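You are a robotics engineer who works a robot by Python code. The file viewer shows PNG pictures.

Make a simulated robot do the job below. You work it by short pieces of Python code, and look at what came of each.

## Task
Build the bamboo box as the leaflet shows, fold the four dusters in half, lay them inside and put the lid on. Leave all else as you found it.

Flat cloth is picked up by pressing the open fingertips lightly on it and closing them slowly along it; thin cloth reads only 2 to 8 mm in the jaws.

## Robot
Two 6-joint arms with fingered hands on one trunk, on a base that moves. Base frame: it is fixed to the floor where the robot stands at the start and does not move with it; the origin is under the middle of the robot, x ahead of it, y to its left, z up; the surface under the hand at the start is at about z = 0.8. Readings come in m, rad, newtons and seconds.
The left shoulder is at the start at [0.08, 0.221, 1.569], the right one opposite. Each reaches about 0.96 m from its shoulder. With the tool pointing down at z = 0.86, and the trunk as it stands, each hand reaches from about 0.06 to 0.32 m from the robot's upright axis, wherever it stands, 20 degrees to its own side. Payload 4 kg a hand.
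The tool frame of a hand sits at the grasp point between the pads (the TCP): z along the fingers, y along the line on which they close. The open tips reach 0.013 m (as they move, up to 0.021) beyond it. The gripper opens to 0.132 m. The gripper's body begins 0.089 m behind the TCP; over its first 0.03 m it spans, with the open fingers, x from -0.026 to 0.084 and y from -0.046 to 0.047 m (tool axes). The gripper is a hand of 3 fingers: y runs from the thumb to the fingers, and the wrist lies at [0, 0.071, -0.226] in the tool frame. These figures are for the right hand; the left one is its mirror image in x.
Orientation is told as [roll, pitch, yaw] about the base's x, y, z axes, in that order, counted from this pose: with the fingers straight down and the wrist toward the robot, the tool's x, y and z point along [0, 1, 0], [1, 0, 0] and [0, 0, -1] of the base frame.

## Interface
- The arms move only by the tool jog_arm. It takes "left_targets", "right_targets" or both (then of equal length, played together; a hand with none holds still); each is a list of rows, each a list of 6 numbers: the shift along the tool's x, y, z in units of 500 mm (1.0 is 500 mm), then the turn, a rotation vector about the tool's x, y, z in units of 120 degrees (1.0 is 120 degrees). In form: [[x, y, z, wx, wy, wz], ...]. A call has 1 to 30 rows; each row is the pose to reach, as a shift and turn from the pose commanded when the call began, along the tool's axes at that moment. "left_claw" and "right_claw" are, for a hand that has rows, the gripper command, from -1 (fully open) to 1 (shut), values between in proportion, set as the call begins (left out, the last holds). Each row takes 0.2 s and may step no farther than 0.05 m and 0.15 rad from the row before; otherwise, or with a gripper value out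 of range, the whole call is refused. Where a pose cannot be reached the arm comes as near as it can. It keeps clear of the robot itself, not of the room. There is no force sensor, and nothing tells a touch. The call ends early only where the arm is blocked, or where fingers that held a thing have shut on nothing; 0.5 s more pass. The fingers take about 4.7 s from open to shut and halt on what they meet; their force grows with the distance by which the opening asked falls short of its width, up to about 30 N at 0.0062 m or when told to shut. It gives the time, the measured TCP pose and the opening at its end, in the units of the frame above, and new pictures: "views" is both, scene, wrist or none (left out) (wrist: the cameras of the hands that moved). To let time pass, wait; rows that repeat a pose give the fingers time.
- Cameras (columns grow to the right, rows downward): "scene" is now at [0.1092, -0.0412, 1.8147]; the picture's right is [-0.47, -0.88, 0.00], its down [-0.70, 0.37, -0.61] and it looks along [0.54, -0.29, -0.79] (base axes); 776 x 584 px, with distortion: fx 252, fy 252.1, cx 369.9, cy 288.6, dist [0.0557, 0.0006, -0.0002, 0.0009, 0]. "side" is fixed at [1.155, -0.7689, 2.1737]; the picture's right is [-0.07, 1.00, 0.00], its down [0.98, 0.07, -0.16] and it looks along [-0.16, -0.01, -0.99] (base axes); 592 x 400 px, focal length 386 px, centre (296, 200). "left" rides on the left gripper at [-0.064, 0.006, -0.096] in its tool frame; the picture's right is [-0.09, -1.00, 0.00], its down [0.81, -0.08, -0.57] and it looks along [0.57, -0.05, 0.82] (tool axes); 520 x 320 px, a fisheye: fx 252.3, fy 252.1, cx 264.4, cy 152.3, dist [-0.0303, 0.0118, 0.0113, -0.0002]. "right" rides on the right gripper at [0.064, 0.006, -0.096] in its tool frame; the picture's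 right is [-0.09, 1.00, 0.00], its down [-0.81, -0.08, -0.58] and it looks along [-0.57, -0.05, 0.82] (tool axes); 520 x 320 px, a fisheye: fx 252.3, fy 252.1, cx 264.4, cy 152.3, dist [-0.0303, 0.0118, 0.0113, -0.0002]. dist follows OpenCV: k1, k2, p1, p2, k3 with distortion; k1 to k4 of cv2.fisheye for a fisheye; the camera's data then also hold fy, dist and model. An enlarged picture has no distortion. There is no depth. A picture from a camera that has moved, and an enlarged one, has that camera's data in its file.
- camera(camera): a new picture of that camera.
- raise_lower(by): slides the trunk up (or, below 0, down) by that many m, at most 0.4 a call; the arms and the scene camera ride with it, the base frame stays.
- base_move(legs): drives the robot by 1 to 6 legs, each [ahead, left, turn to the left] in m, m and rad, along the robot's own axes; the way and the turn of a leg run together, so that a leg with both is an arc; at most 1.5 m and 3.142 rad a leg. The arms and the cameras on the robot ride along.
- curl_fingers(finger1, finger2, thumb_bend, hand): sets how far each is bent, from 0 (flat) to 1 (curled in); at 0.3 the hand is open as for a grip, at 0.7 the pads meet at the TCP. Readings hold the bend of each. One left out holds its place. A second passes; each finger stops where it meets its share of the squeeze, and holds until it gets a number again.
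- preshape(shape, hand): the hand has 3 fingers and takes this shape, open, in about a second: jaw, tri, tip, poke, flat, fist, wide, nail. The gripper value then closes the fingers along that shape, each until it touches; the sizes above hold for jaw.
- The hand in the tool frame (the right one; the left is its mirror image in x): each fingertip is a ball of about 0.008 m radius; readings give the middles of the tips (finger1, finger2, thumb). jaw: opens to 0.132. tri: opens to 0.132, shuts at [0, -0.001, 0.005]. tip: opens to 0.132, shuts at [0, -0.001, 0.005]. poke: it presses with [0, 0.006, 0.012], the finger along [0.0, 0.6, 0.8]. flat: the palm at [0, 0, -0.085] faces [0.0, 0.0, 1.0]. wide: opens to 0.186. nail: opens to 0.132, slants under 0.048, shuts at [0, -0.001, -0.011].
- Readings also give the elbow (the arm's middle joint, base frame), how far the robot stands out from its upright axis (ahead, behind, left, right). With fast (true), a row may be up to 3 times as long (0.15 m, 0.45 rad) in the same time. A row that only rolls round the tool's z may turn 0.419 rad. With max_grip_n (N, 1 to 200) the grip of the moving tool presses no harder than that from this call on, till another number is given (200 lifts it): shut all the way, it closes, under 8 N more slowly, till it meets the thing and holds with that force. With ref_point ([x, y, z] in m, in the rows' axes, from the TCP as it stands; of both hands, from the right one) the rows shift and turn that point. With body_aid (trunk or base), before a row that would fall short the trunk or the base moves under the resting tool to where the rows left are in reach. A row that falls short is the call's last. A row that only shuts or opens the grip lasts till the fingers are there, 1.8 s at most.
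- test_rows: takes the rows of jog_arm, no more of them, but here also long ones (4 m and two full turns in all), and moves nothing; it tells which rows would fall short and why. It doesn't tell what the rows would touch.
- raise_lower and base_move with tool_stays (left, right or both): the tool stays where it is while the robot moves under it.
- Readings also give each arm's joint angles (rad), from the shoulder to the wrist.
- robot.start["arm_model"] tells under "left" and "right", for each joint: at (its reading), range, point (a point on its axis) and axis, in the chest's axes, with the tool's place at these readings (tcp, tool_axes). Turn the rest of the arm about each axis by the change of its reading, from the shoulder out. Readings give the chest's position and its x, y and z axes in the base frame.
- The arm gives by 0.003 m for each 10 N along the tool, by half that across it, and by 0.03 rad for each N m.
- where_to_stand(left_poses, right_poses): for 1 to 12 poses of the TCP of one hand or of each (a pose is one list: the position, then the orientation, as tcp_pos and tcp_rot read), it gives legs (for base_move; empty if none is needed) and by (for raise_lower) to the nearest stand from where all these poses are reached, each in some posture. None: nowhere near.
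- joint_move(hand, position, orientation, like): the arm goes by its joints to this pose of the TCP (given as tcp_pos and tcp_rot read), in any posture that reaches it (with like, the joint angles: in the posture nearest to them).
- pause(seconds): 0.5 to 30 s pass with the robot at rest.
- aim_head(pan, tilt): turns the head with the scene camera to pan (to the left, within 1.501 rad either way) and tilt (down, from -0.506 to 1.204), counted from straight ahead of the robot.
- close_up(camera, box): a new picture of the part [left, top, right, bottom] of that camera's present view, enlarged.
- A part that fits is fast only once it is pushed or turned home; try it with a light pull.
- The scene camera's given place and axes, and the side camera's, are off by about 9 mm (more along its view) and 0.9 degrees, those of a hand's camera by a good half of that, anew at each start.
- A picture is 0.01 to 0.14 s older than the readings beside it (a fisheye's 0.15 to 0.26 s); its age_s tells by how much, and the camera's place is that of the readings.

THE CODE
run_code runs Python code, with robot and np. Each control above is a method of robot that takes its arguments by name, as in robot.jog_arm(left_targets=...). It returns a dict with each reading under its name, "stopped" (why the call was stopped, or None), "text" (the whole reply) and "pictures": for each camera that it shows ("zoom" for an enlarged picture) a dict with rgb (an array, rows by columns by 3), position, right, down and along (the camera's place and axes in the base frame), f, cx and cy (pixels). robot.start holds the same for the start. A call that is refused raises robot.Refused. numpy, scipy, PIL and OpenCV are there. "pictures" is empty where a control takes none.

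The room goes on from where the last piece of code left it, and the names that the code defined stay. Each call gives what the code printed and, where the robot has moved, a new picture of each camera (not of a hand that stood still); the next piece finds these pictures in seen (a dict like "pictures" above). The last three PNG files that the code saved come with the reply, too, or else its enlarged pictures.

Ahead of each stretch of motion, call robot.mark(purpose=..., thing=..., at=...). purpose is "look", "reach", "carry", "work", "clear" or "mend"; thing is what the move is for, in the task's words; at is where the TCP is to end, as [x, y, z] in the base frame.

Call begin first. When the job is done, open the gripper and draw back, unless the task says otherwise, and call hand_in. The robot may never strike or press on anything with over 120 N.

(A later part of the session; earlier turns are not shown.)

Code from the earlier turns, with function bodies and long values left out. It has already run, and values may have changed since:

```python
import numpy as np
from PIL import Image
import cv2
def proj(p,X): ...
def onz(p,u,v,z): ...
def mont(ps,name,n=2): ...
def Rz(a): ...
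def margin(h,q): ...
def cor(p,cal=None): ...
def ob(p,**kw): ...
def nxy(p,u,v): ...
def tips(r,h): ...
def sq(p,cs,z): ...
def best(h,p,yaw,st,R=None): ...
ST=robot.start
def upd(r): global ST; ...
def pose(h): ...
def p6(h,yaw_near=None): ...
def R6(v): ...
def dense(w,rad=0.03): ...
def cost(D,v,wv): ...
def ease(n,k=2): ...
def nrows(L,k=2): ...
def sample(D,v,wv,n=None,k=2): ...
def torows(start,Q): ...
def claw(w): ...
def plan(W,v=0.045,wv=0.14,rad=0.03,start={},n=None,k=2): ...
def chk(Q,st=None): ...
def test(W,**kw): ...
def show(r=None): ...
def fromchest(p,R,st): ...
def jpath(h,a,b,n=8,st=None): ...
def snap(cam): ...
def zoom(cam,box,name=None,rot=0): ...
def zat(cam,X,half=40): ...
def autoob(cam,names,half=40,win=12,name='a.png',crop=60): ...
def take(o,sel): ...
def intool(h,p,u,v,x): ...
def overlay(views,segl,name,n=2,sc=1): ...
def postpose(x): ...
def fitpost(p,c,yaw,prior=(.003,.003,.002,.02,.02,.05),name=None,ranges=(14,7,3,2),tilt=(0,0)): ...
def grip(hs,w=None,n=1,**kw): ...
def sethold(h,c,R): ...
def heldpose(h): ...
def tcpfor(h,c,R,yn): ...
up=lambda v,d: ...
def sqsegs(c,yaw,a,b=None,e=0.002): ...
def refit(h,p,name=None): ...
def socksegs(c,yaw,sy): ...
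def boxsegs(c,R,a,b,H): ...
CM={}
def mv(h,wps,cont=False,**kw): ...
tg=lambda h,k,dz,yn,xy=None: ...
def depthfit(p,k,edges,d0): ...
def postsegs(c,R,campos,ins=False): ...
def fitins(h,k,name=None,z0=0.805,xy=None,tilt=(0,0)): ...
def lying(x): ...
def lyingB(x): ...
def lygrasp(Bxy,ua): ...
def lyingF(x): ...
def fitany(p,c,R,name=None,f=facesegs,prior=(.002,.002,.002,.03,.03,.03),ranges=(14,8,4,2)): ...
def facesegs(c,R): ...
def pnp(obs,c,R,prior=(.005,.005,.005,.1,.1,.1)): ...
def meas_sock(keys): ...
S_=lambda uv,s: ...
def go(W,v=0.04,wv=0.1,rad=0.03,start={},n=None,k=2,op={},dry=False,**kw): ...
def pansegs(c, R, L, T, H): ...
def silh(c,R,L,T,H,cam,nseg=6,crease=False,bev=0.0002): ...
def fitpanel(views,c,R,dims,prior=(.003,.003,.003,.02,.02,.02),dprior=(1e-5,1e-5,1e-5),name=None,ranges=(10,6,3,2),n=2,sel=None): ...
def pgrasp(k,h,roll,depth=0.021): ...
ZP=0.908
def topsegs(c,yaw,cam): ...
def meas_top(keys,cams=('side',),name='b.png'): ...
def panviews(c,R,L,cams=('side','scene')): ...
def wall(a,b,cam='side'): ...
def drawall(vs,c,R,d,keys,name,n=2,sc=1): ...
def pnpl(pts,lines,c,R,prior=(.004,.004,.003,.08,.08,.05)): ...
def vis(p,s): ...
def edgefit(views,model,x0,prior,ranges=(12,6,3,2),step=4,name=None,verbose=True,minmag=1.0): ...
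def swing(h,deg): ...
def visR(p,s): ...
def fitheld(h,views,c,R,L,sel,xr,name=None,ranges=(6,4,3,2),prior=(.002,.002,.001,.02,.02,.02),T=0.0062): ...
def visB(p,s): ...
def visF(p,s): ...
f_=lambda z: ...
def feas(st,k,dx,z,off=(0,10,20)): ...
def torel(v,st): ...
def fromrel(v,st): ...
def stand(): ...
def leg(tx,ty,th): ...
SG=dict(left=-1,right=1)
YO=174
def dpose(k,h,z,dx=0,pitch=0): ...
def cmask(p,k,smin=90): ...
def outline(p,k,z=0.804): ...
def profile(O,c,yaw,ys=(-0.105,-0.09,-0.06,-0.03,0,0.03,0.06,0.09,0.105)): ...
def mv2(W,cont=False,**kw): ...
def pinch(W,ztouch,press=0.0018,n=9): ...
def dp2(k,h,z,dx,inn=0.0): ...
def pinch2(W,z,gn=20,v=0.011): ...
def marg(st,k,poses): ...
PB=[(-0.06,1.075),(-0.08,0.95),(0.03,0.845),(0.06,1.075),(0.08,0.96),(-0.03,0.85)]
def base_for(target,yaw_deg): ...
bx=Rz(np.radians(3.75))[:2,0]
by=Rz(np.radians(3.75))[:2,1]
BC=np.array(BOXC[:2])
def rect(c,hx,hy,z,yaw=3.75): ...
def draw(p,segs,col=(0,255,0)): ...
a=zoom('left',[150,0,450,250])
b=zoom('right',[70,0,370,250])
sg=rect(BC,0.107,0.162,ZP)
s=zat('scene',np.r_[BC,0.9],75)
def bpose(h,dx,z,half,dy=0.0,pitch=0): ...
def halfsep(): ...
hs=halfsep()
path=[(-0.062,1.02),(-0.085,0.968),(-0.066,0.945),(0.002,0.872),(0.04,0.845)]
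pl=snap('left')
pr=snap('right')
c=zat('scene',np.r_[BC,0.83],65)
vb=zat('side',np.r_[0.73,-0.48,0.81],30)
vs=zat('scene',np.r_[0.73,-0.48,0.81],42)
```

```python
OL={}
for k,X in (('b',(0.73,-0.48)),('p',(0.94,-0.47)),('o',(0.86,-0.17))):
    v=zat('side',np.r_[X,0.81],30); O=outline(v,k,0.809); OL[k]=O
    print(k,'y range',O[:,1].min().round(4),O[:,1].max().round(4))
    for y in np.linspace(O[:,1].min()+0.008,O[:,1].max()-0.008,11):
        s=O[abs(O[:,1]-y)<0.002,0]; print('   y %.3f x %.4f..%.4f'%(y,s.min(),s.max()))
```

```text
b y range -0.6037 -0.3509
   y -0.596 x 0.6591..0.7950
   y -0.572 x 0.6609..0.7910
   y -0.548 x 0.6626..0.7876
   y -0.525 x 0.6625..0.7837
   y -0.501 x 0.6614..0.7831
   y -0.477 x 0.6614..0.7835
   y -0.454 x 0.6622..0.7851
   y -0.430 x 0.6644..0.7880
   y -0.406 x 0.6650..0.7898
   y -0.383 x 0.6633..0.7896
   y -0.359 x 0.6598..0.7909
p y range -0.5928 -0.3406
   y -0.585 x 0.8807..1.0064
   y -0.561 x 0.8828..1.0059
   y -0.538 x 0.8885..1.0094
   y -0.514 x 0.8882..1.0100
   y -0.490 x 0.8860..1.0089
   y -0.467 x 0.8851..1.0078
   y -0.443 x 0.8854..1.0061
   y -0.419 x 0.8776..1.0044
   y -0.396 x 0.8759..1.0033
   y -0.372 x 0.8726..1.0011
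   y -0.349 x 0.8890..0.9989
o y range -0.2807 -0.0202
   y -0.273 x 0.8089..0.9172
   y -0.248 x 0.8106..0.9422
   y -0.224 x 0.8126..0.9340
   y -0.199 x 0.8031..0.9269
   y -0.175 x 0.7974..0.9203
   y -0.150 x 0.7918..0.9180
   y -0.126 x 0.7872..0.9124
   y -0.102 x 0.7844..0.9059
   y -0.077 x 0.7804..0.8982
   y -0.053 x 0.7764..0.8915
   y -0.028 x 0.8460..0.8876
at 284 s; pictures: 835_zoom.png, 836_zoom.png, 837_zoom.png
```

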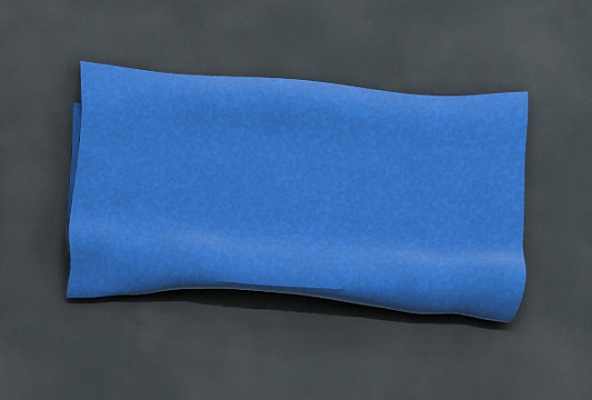

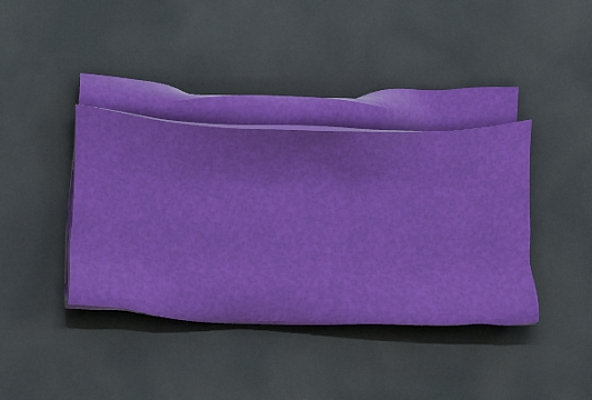

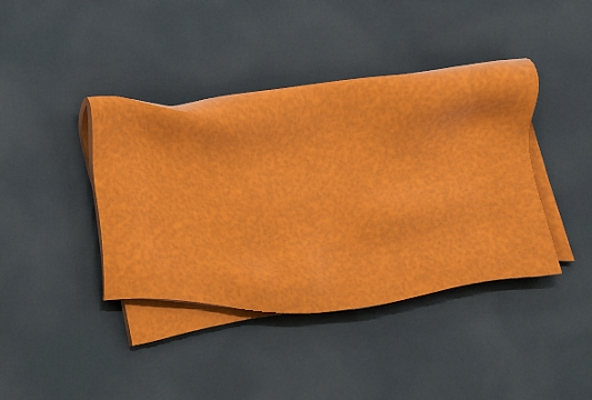

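```python
NOSE={'b':dict(left=np.array([0.7896,-0.383]),right=np.array([0.7910,-0.571]),yaw=0.4,s=1)}
def npose(k,h,w=0.03,inside=0.036,zb=0.8086,th=10.5):
    # the pad that presses on the top layer lies 'inside' behind the fold, its underside at zb; the other pad is outside and lower
    N=NOSE[k]; s=N['s']; ax=Rz(np.radians(N['yaw']))[:2,0]
    v=np.r_[0,0,0,0,-s*th,N['yaw']+SG[h]*YO]; F=np.r_[N[h]-s*inside*ax,zb+0.008]
    loc=np.array([0,w/2+0.0078,0.005]) if s>0 else np.array([0,-w/2-0.010,0.0043])
    v[:3]=F-R6(v)@loc; return v
T=base_for((0.775,-0.477),0.4); print(T)
for h in SG:
    v=npose('b',h); print(v,best(h,v[:3],v[5],(*T,1.45),R6(v)))
```

```text
(np.float64(0.1928180715810267), np.float64(-0.4845849998263237), np.float64(0.03331717833102666))
[   0.7768   -0.3807    0.8174    0.      -10.5    -173.6   ] (np.float64(0.28015401489664926), array([-0.2821,  0.319 ,  0.    ,  1.2002, -0.2026, -1.0446, -2.7218]))
[  0.7782  -0.5735   0.8174   0.     -10.5    174.4   ] (np.float64(0.2955758601360796), array([-0.2458,  0.2887,  0.    ,  1.2429, -0.2072, -1.0595, -2.7064]))
at 284 s; pictures: none, as the robot has not moved
```

```python
robot.mark(purpose='reach',thing='blue duster',at=list(npose('b','right')[:3]))
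r=upd(robot.base_move(legs=[leg(*T)])); print(r['stopped'],stand())
r=mv2({h:[up(npose('b',h),0.032)] for h in SG},v=0.028,k=2,op=dict(left=0.03,right=0.03))
pl=snap('left'); pr=snap('right')
a=zoom('left',[130,20,390,220]); b=zoom('right',[130,20,390,220])
def nsegs(k,h):
    N=NOSE[k]; ay=Rz(np.radians(N['yaw']))[:2,1]; return [(np.r_[N[h]-0.03*ay,0.809],np.r_[N[h]+0.03*ay,0.809])]
mont([draw(a,nsegs('b','left'),(255,0,0)),draw(b,nsegs('b','right'),(255,0,0))],'a.png')
```

```text
None (0.1942, -0.4815, np.float64(0.02830376402979868), 1.4502)
left 7 rows -> [   0.7764   -0.3815    0.85     -0.1719  -10.4278 -173.7208] err mm [-0.4 -0.8  0.6] w 0.0301
right 7 rows -> [  0.7777  -0.5747   0.8495   0.     -10.3705 174.2938] err mm [-0.5 -1.2  0.1] w 0.0308
at 289 s; pictures: scene, right, left, side, a.png
```

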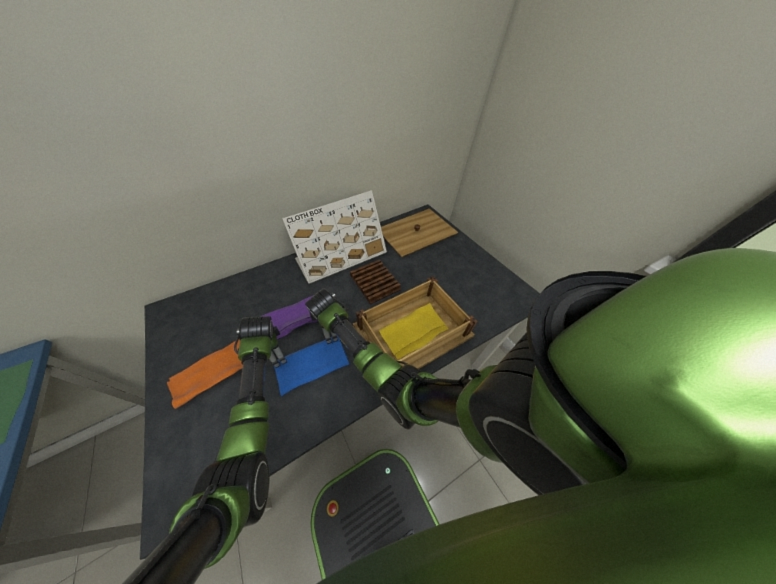

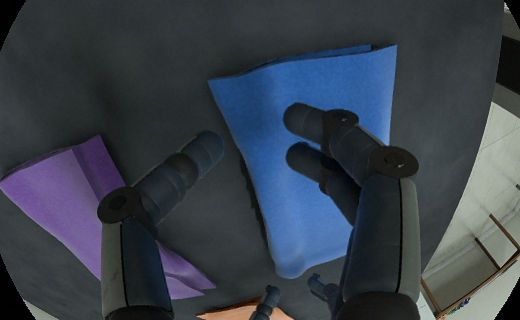

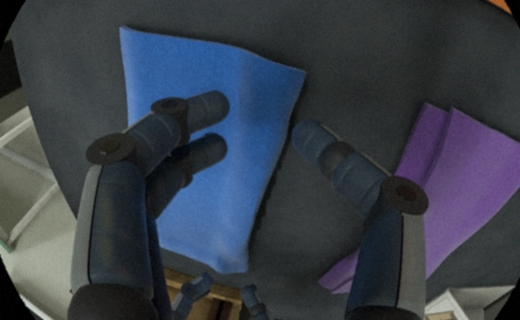

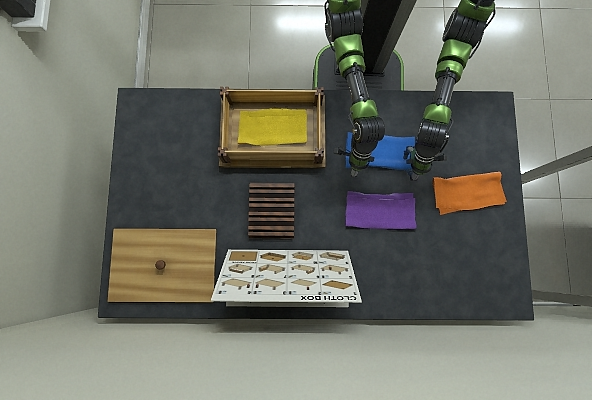

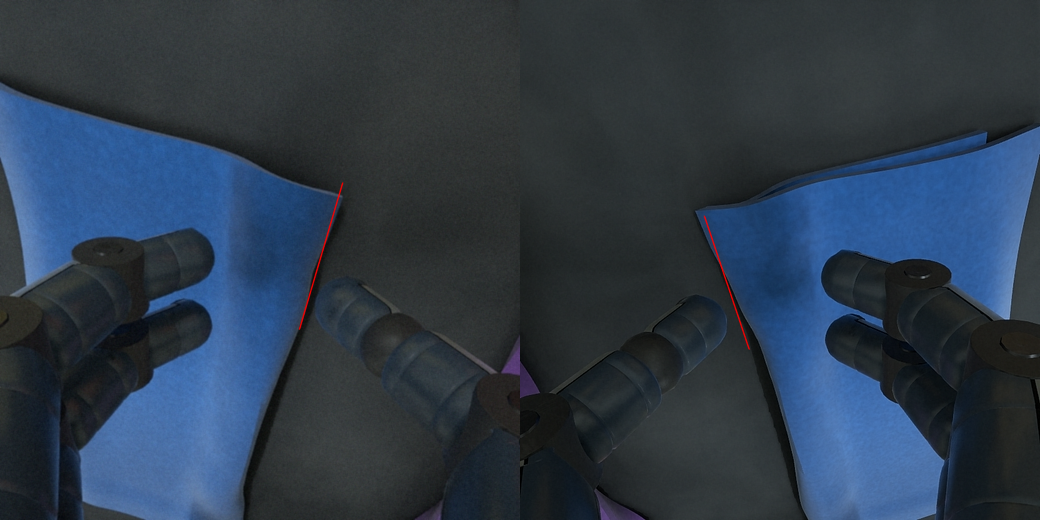

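```python
def rows_to(h,start,poses):
    from scipy.spatial.transform import Rotation as Ro
    R0=R6(start); out=[]
    for v in poses:
        out.append(list(np.r_[R0.T@(v[:3]-start[:3])/0.5,Ro.from_matrix(R0.T@R6(v)).as_rotvec()/np.radians(120)]))
    return out
def scoop(k,inside=0.036,extra=0.0,gn=20):
    seq=[(0.03-0.0052*i,th) for i,th in zip(range(1,6),(11.5,12.8,14.3,16.2,18.5))]; rows={}
    for h in SG:
        P=[npose(k,h,w,inside+extra*(i+1)/5,th=th) for i,(w,th) in enumerate(seq)]; P+=[P[-1]]*2
        rows[h+'_targets']=rows_to(h,CM[h],P); rows[h+'_claw']=1.0; CM[h]=P[-1]
    r=upd(robot.jog_arm(**rows,max_grip_n=gn))
    for h in SG: print(h,'w',r[h+'_gripper_width'],p6(h).round(4),((p6(h)-CM[h])[:3]*1e3).round(1),r[h+'_fingertips'],r['stopped'])
def handpics(name='a.png',box=[130,20,390,220]):
    snap('left'); snap('right'); a=zoom('left',box); b=zoom('right',box); mont([a,b],name); return a,b
r=mv2({h:[npose('b',h)] for h in SG},v=0.009,k=3,cont=True)
for h in SG: print(tips(ST,h))
a,b=handpics()
```

```text
left 7 rows -> [   0.7769   -0.3811    0.819    -0.1719  -10.1986 -173.7208] err mm [ 0.1 -0.4  1.6] w 0.0301
right 7 rows -> [  0.778   -0.5741   0.8187   0.     -10.1986 174.2938] err mm [-0.2 -0.6  1.3] w 0.031
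[[ 0.7525 -0.3713  0.8166]
 [ 0.7537 -0.3957  0.818 ]
 [ 0.7999 -0.378   0.8115]]
[[ 0.7536 -0.5839  0.8182]
 [ 0.7559 -0.5593  0.8176]
 [ 0.8008 -0.5768  0.8101]]
at 291 s; pictures: scene, right, left, side, a.png
```

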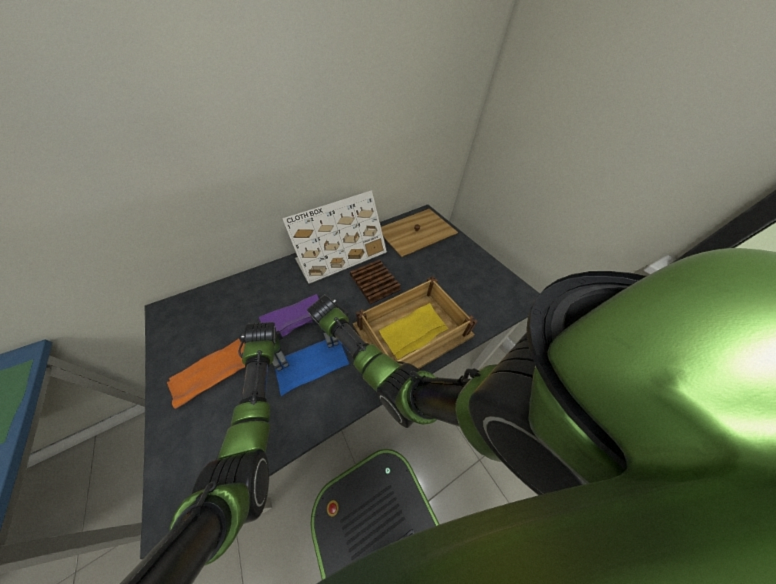

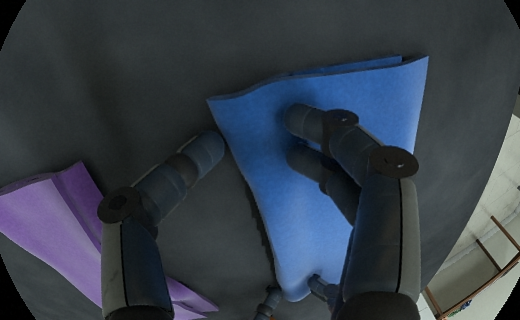

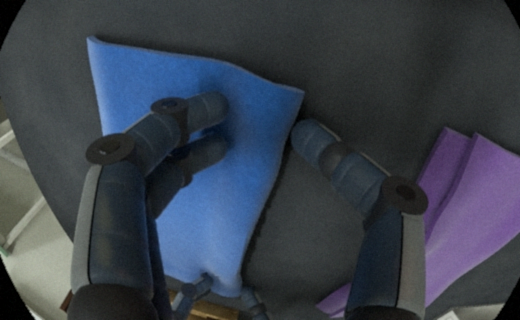

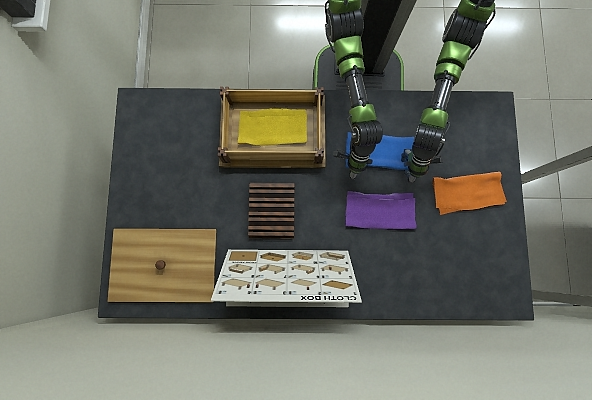

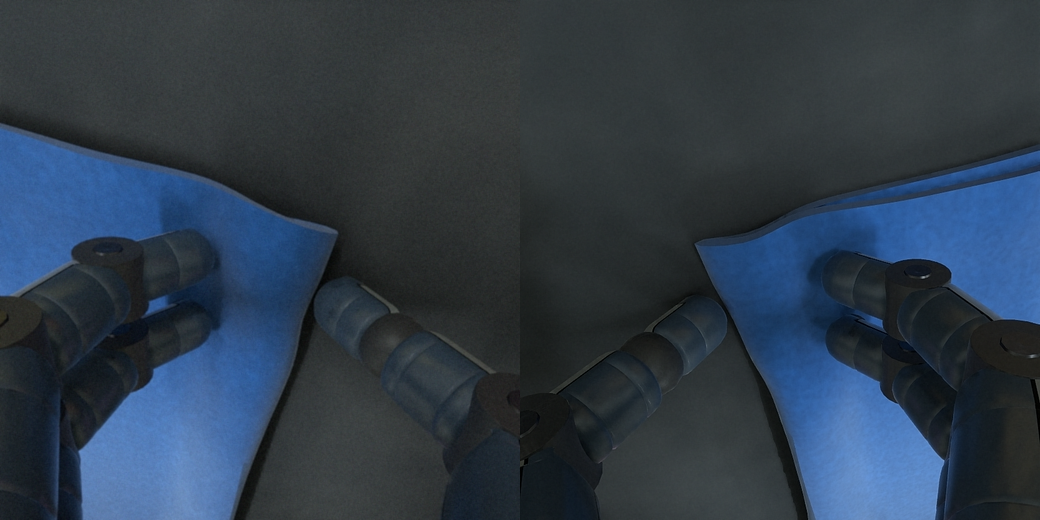

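```python
scoop('b')
for h in SG: print(tips(ST,h))
a,b=handpics()
snap('side'); c=zat('side',np.r_[0.73,-0.48,0.81],40); Image.fromarray(c['rgb']).save('b.png')
```

```text
left w 0.0 [   0.7641   -0.3834    0.8196    0.1146  -18.3919 -173.7208] [-0.3 -1.4  1.4] [[-0.0124, 0.0058, 0.0059], [0.0123, 0.0065, 0.0061], [0.001, -0.0138, 0.0049]] None
right w 0.0011 [  0.7647  -0.5728   0.8196   0.     -18.6784 174.1792] [-1.1 -0.5  1.4] [[0.0122, 0.0063, 0.0056], [-0.0113, 0.0077, 0.0054], [0.001, -0.0124, 0.004]] None
[[ 0.7554 -0.3719  0.8158]
 [ 0.7574 -0.3965  0.8159]
 [ 0.7757 -0.3831  0.8106]]
[[ 0.7557 -0.5841  0.8163]
 [ 0.7569 -0.5606  0.817 ]
 [ 0.775  -0.5749  0.8118]]
at 293 s; pictures: scene, right, left, side, a.png, b.png
```

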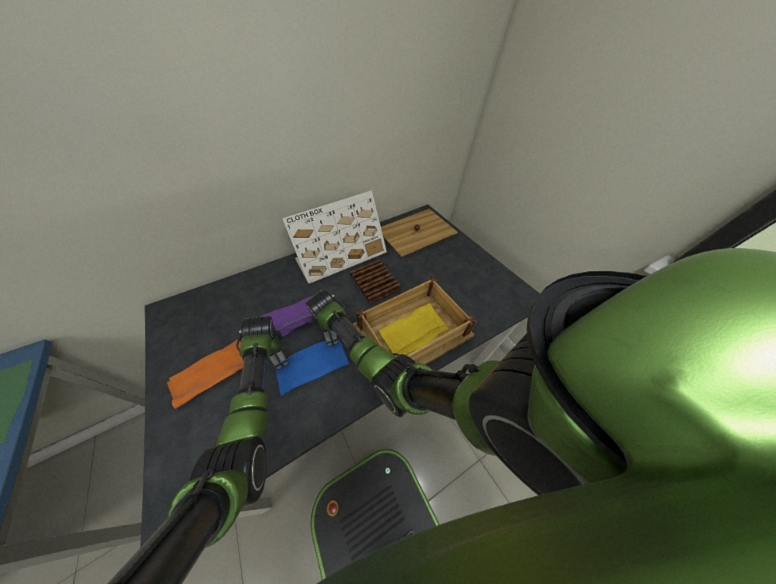

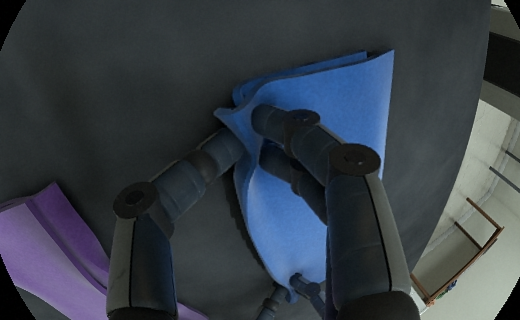

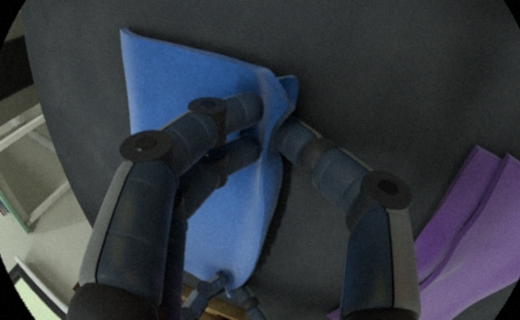

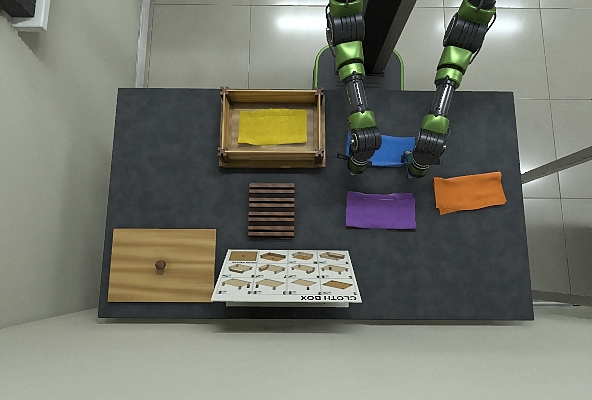

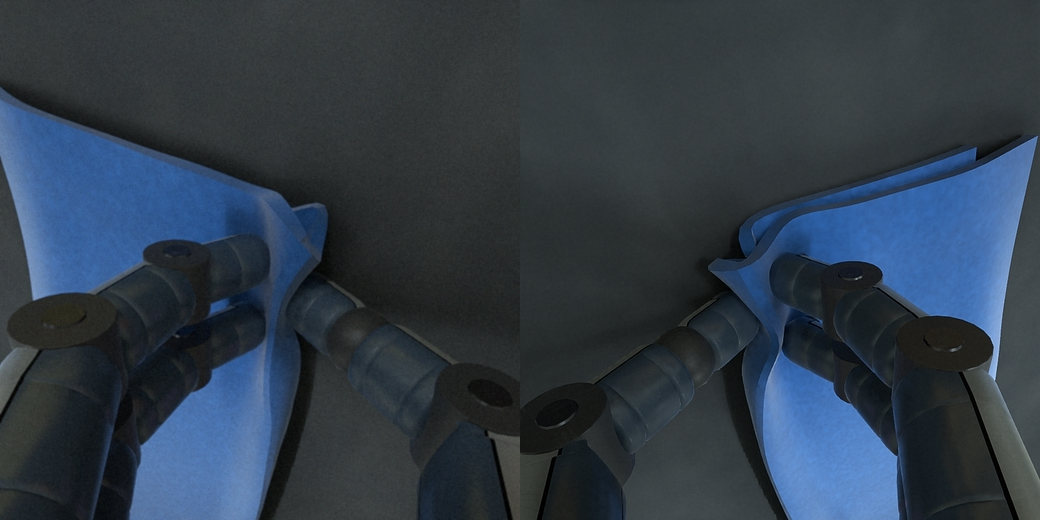

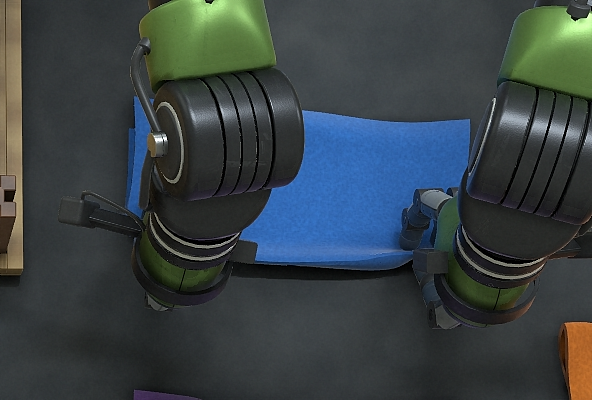

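```python
robot.mark(purpose='carry',thing='blue duster',at=list(bpose('right',-0.04,0.855,0.094)[:3]))
G={h:CM[h].copy() for h in SG}
def lifted(h,z,dx,pitch=0,inn=0.002):
    v=G[h].copy(); d=(G['left']-G['right'])[:2]; d/=np.linalg.norm(d); v[:2]+=dx*np.array([d[1],-d[0]])+SG[h]*inn*d; v[2]=z; v[4]=pitch; return v
r=mv2({h:[lifted(h,0.885,-0.012,-6)] for h in SG},v=0.012,wv=0.05,k=3,cont=True)
a,b=handpics(box=[100,10,420,260])
```

```text
left 9 rows -> [   0.7518   -0.3852    0.8853    0.       -6.1879 -173.7208] err mm [-0.6 -1.1  0.3] w 0.0
right 9 rows -> [  0.7537  -0.5716   0.8851  -0.1146  -5.9015 174.4084] err mm [-0.1 -1.2  0.1] w 0.0009
at 295 s; pictures: scene, right, left, side, a.png
```

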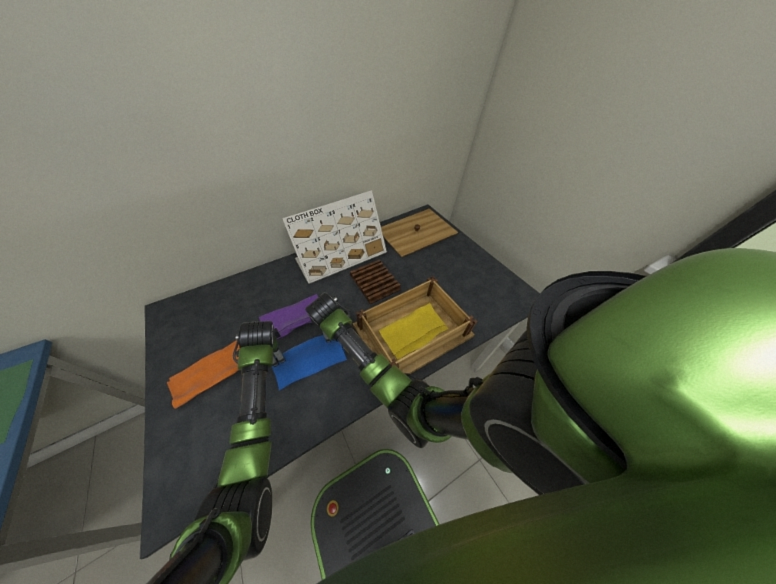

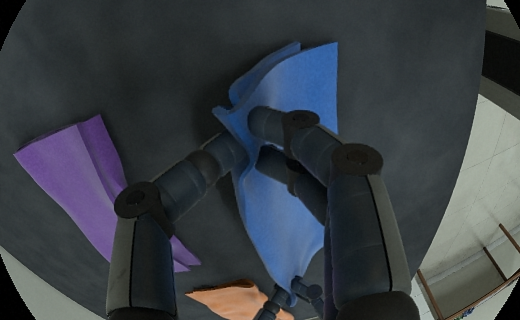

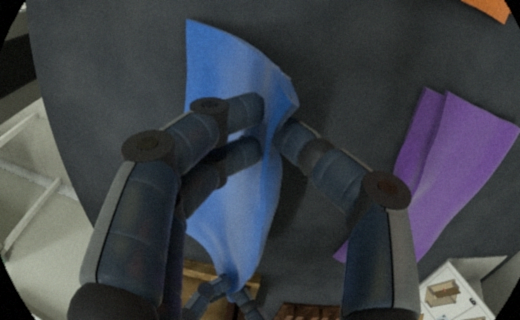

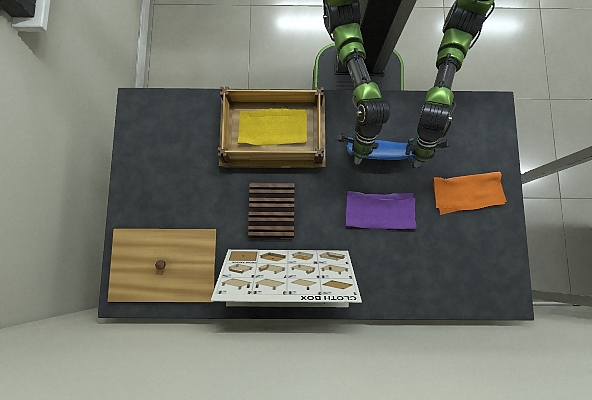

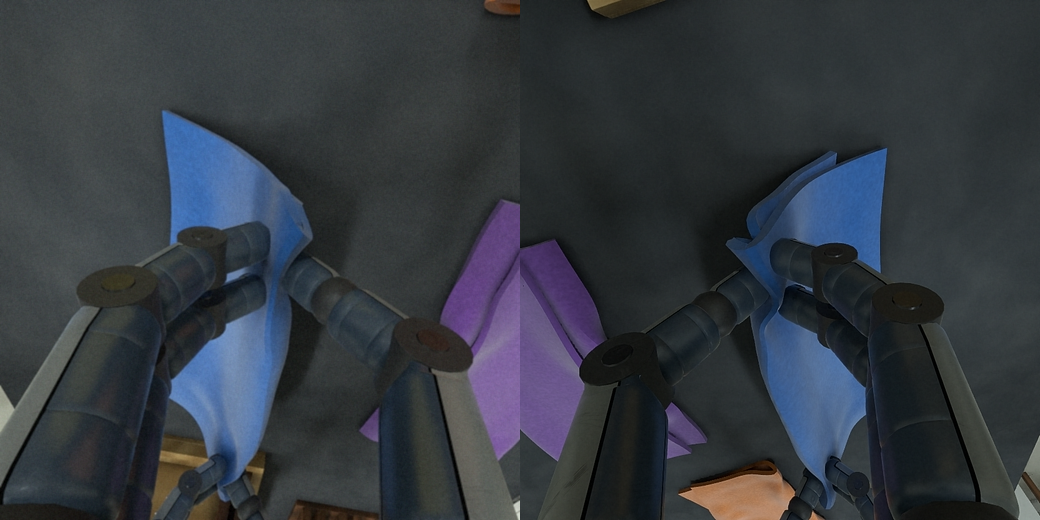

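```python
r=mv2({h:[lifted(h,0.96,-0.025),lifted(h,1.08,-0.025)] for h in SG},v=0.024,wv=0.06,k=3,cont=True)
a,b=handpics(box=[100,10,420,260])
snap('scene'); snap('side'); X=np.r_[0.74,-0.478,1.0]
cs=zat('scene',X,55); Image.fromarray(cs['rgb']).save('b.png'); c=zat('side',X,45); Image.fromarray(c['rgb']).save('c.png')
```

```text
left 11 rows -> [   0.7391   -0.3849    1.0799   -0.1146   -0.2865 -173.7208] err mm [-0.3 -0.7 -0.1] w 0.0
right 11 rows -> [  0.7406  -0.5719   1.0803   0.      -0.1146 174.2938] err mm [-0.2 -1.4  0.3] w 0.0011
at 298 s; pictures: scene, right, left, side, a.png, b.png, c.png
```

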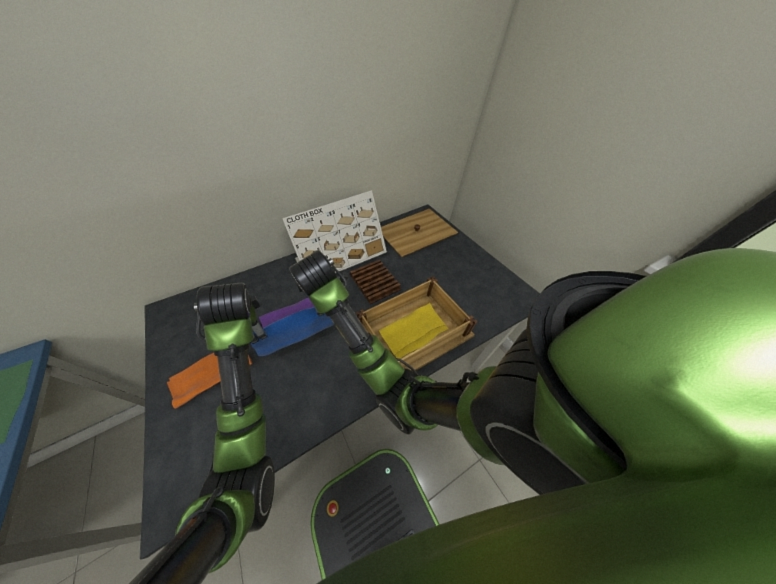

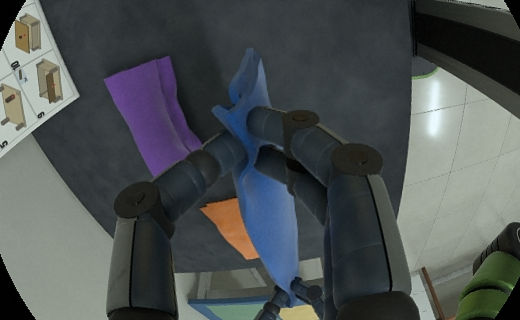

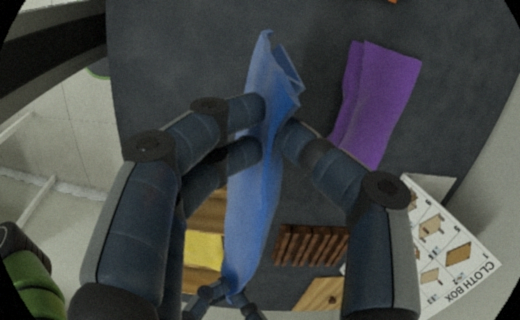

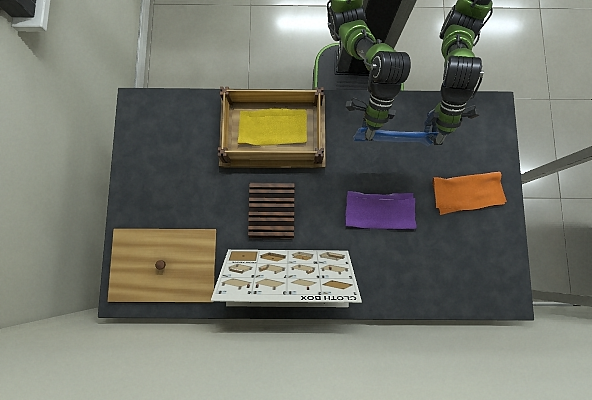

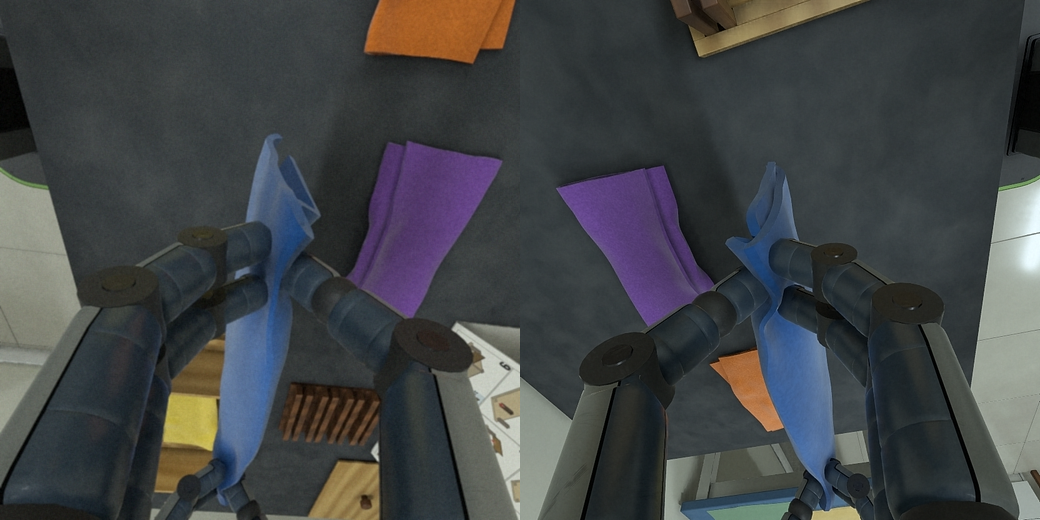

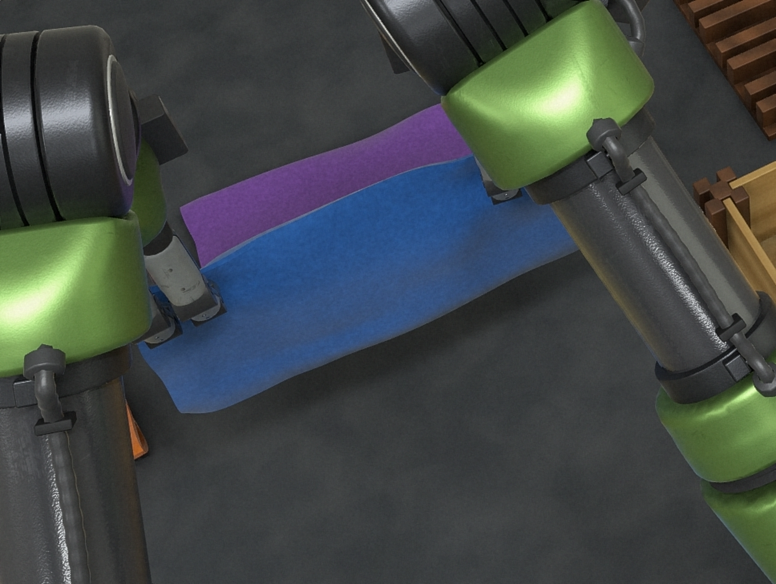

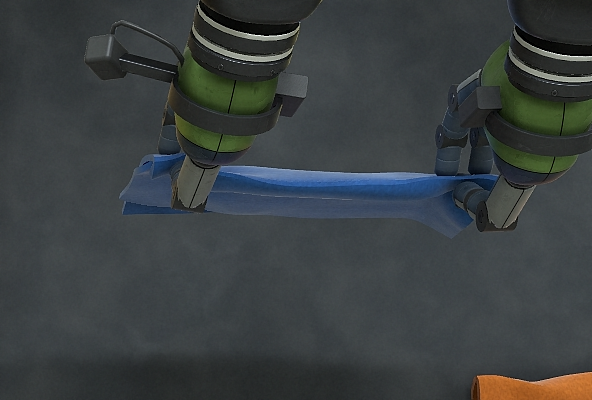

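```python
T=base_for(BC+0.055*bx,3.75); print(T,marg((*T,1.45),'box',PB[3:]))
r=upd(robot.base_move(legs=[leg(*T)])); print(r['stopped'],stand()); show()
a,b=handpics(box=[70,0,450,280]); mont([draw(a,sg),draw(b,sg)],'a.png')
```

```text
(np.float64(0.18423645182237414), np.float64(-0.9076443887737979), np.float64(0.08553247171895506)) [0.18 0.26 0.45]
None (0.184, -0.9108, np.float64(0.0866127192428863), 1.4502)
t 300.9 stopped None
left [ 0.7226 -0.7794  1.0805] [  -0.29   -0.17 -170.4 ] w 0.0 q [-0.346, 0.3, 0.0, 2.018, -0.271, -1.663, -2.833]
right [ 0.7351 -0.9655  1.0801] [ -0.17  -0.17 177.62] w 0.0011 q [-0.309, 0.279, 0.0, 2.047, -0.278, -1.674, -2.826]
at 302 s; pictures: scene, right, left, side, a.png
```

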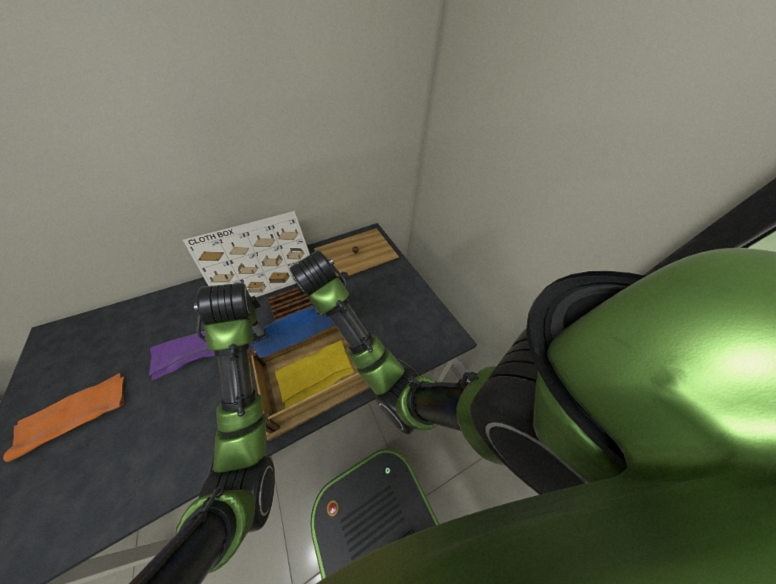

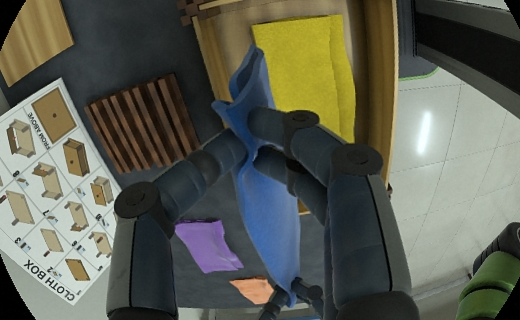

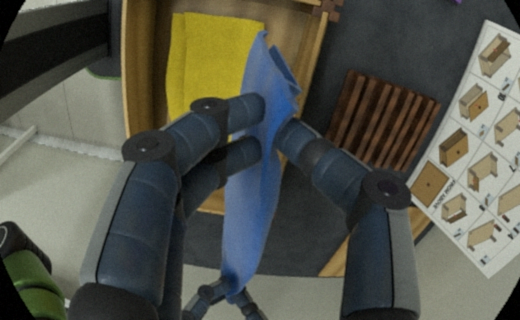

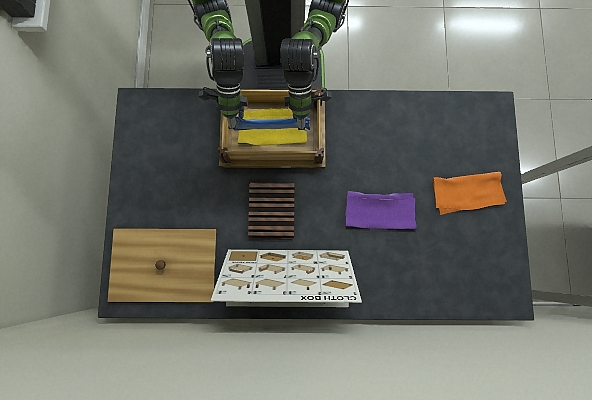

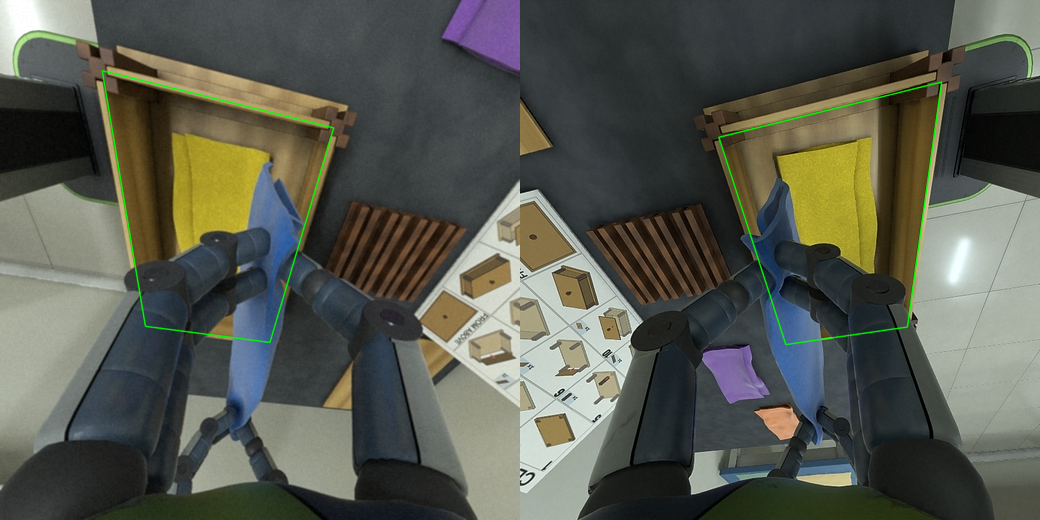

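```python
hs=halfsep()
path=[(0.060,1.02),(0.080,0.965),(0.064,0.942),(0.002,0.880),(-0.034,0.857)]
r=mv2({h:[bpose(h,dx,z,hs) for dx,z in path] for h in SG},v=0.015,k=3,rad=0.015)
snap('scene'); snap('side')
c=zat('scene',np.r_[BC,0.83],65); Image.fromarray(c['rgb']).save('a.png')
c=zat('side',np.r_[BC,0.83],55); Image.fromarray(c['rgb']).save('b.png')
```

```text
left 22 rows -> [   0.6341   -0.7825    0.8572    0.2292    0.     -170.5122] err mm [-0.2  2.2  0.2] w 0.0
right 22 rows -> [  0.6467  -0.9681   0.8575   0.1146   0.1719 177.6169] err mm [0.2 2.7 0.5] w 0.0011
at 307 s; pictures: scene, right, left, side, a.png, b.png
```

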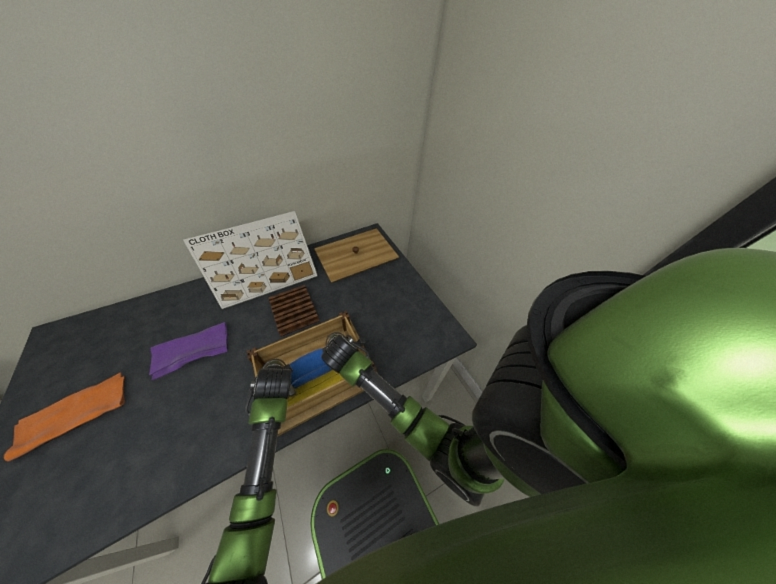

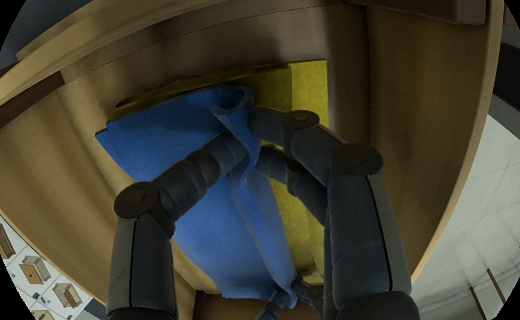

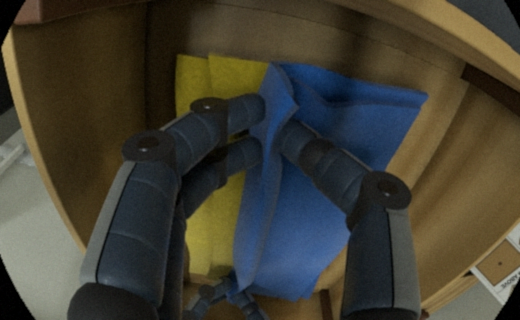

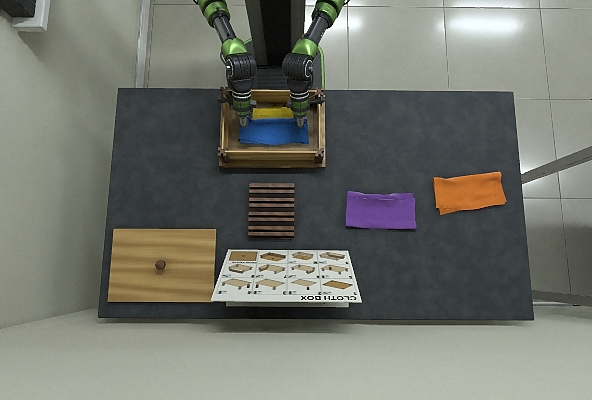

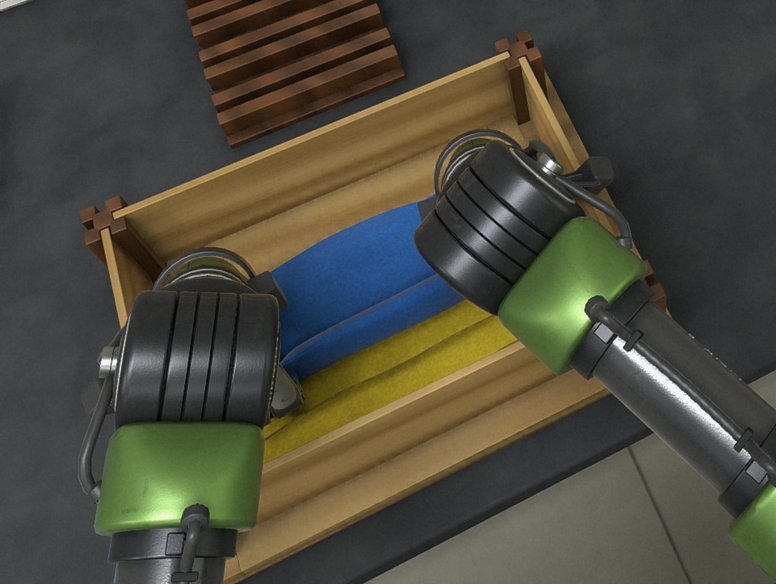

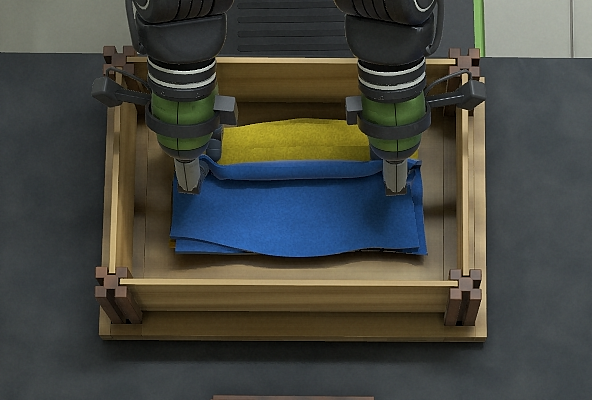

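```python
robot.mark(purpose='clear',thing='blue duster',at=list(bpose('right',-0.03,0.975,hs)[:3]))
r=grip(['left','right'],0.03)
a,b=handpics(box=[100,10,420,260])
snap('side'); c=zat('side',np.r_[BC,0.83],55); Image.fromarray(c['rgb']).save('b.png')
```

```text
left w 0.0271 [   0.634    -0.7819    0.8563    0.2292    0.     -170.5122] [[-0.0123, 0.0186, 0.0027], [0.012, 0.0179, 0.0029], [0.0001, -0.0165, 0.0011]] None
right w 0.0317 [  0.6466  -0.9684   0.8572   0.1719   0.1719 177.6742] [[0.0126, 0.0233, 0.0058], [-0.012, 0.0227, 0.0049], [0.0002, -0.0237, 0.0036]] None
at 308 s; pictures: scene, right, left, side, a.png, b.png
```

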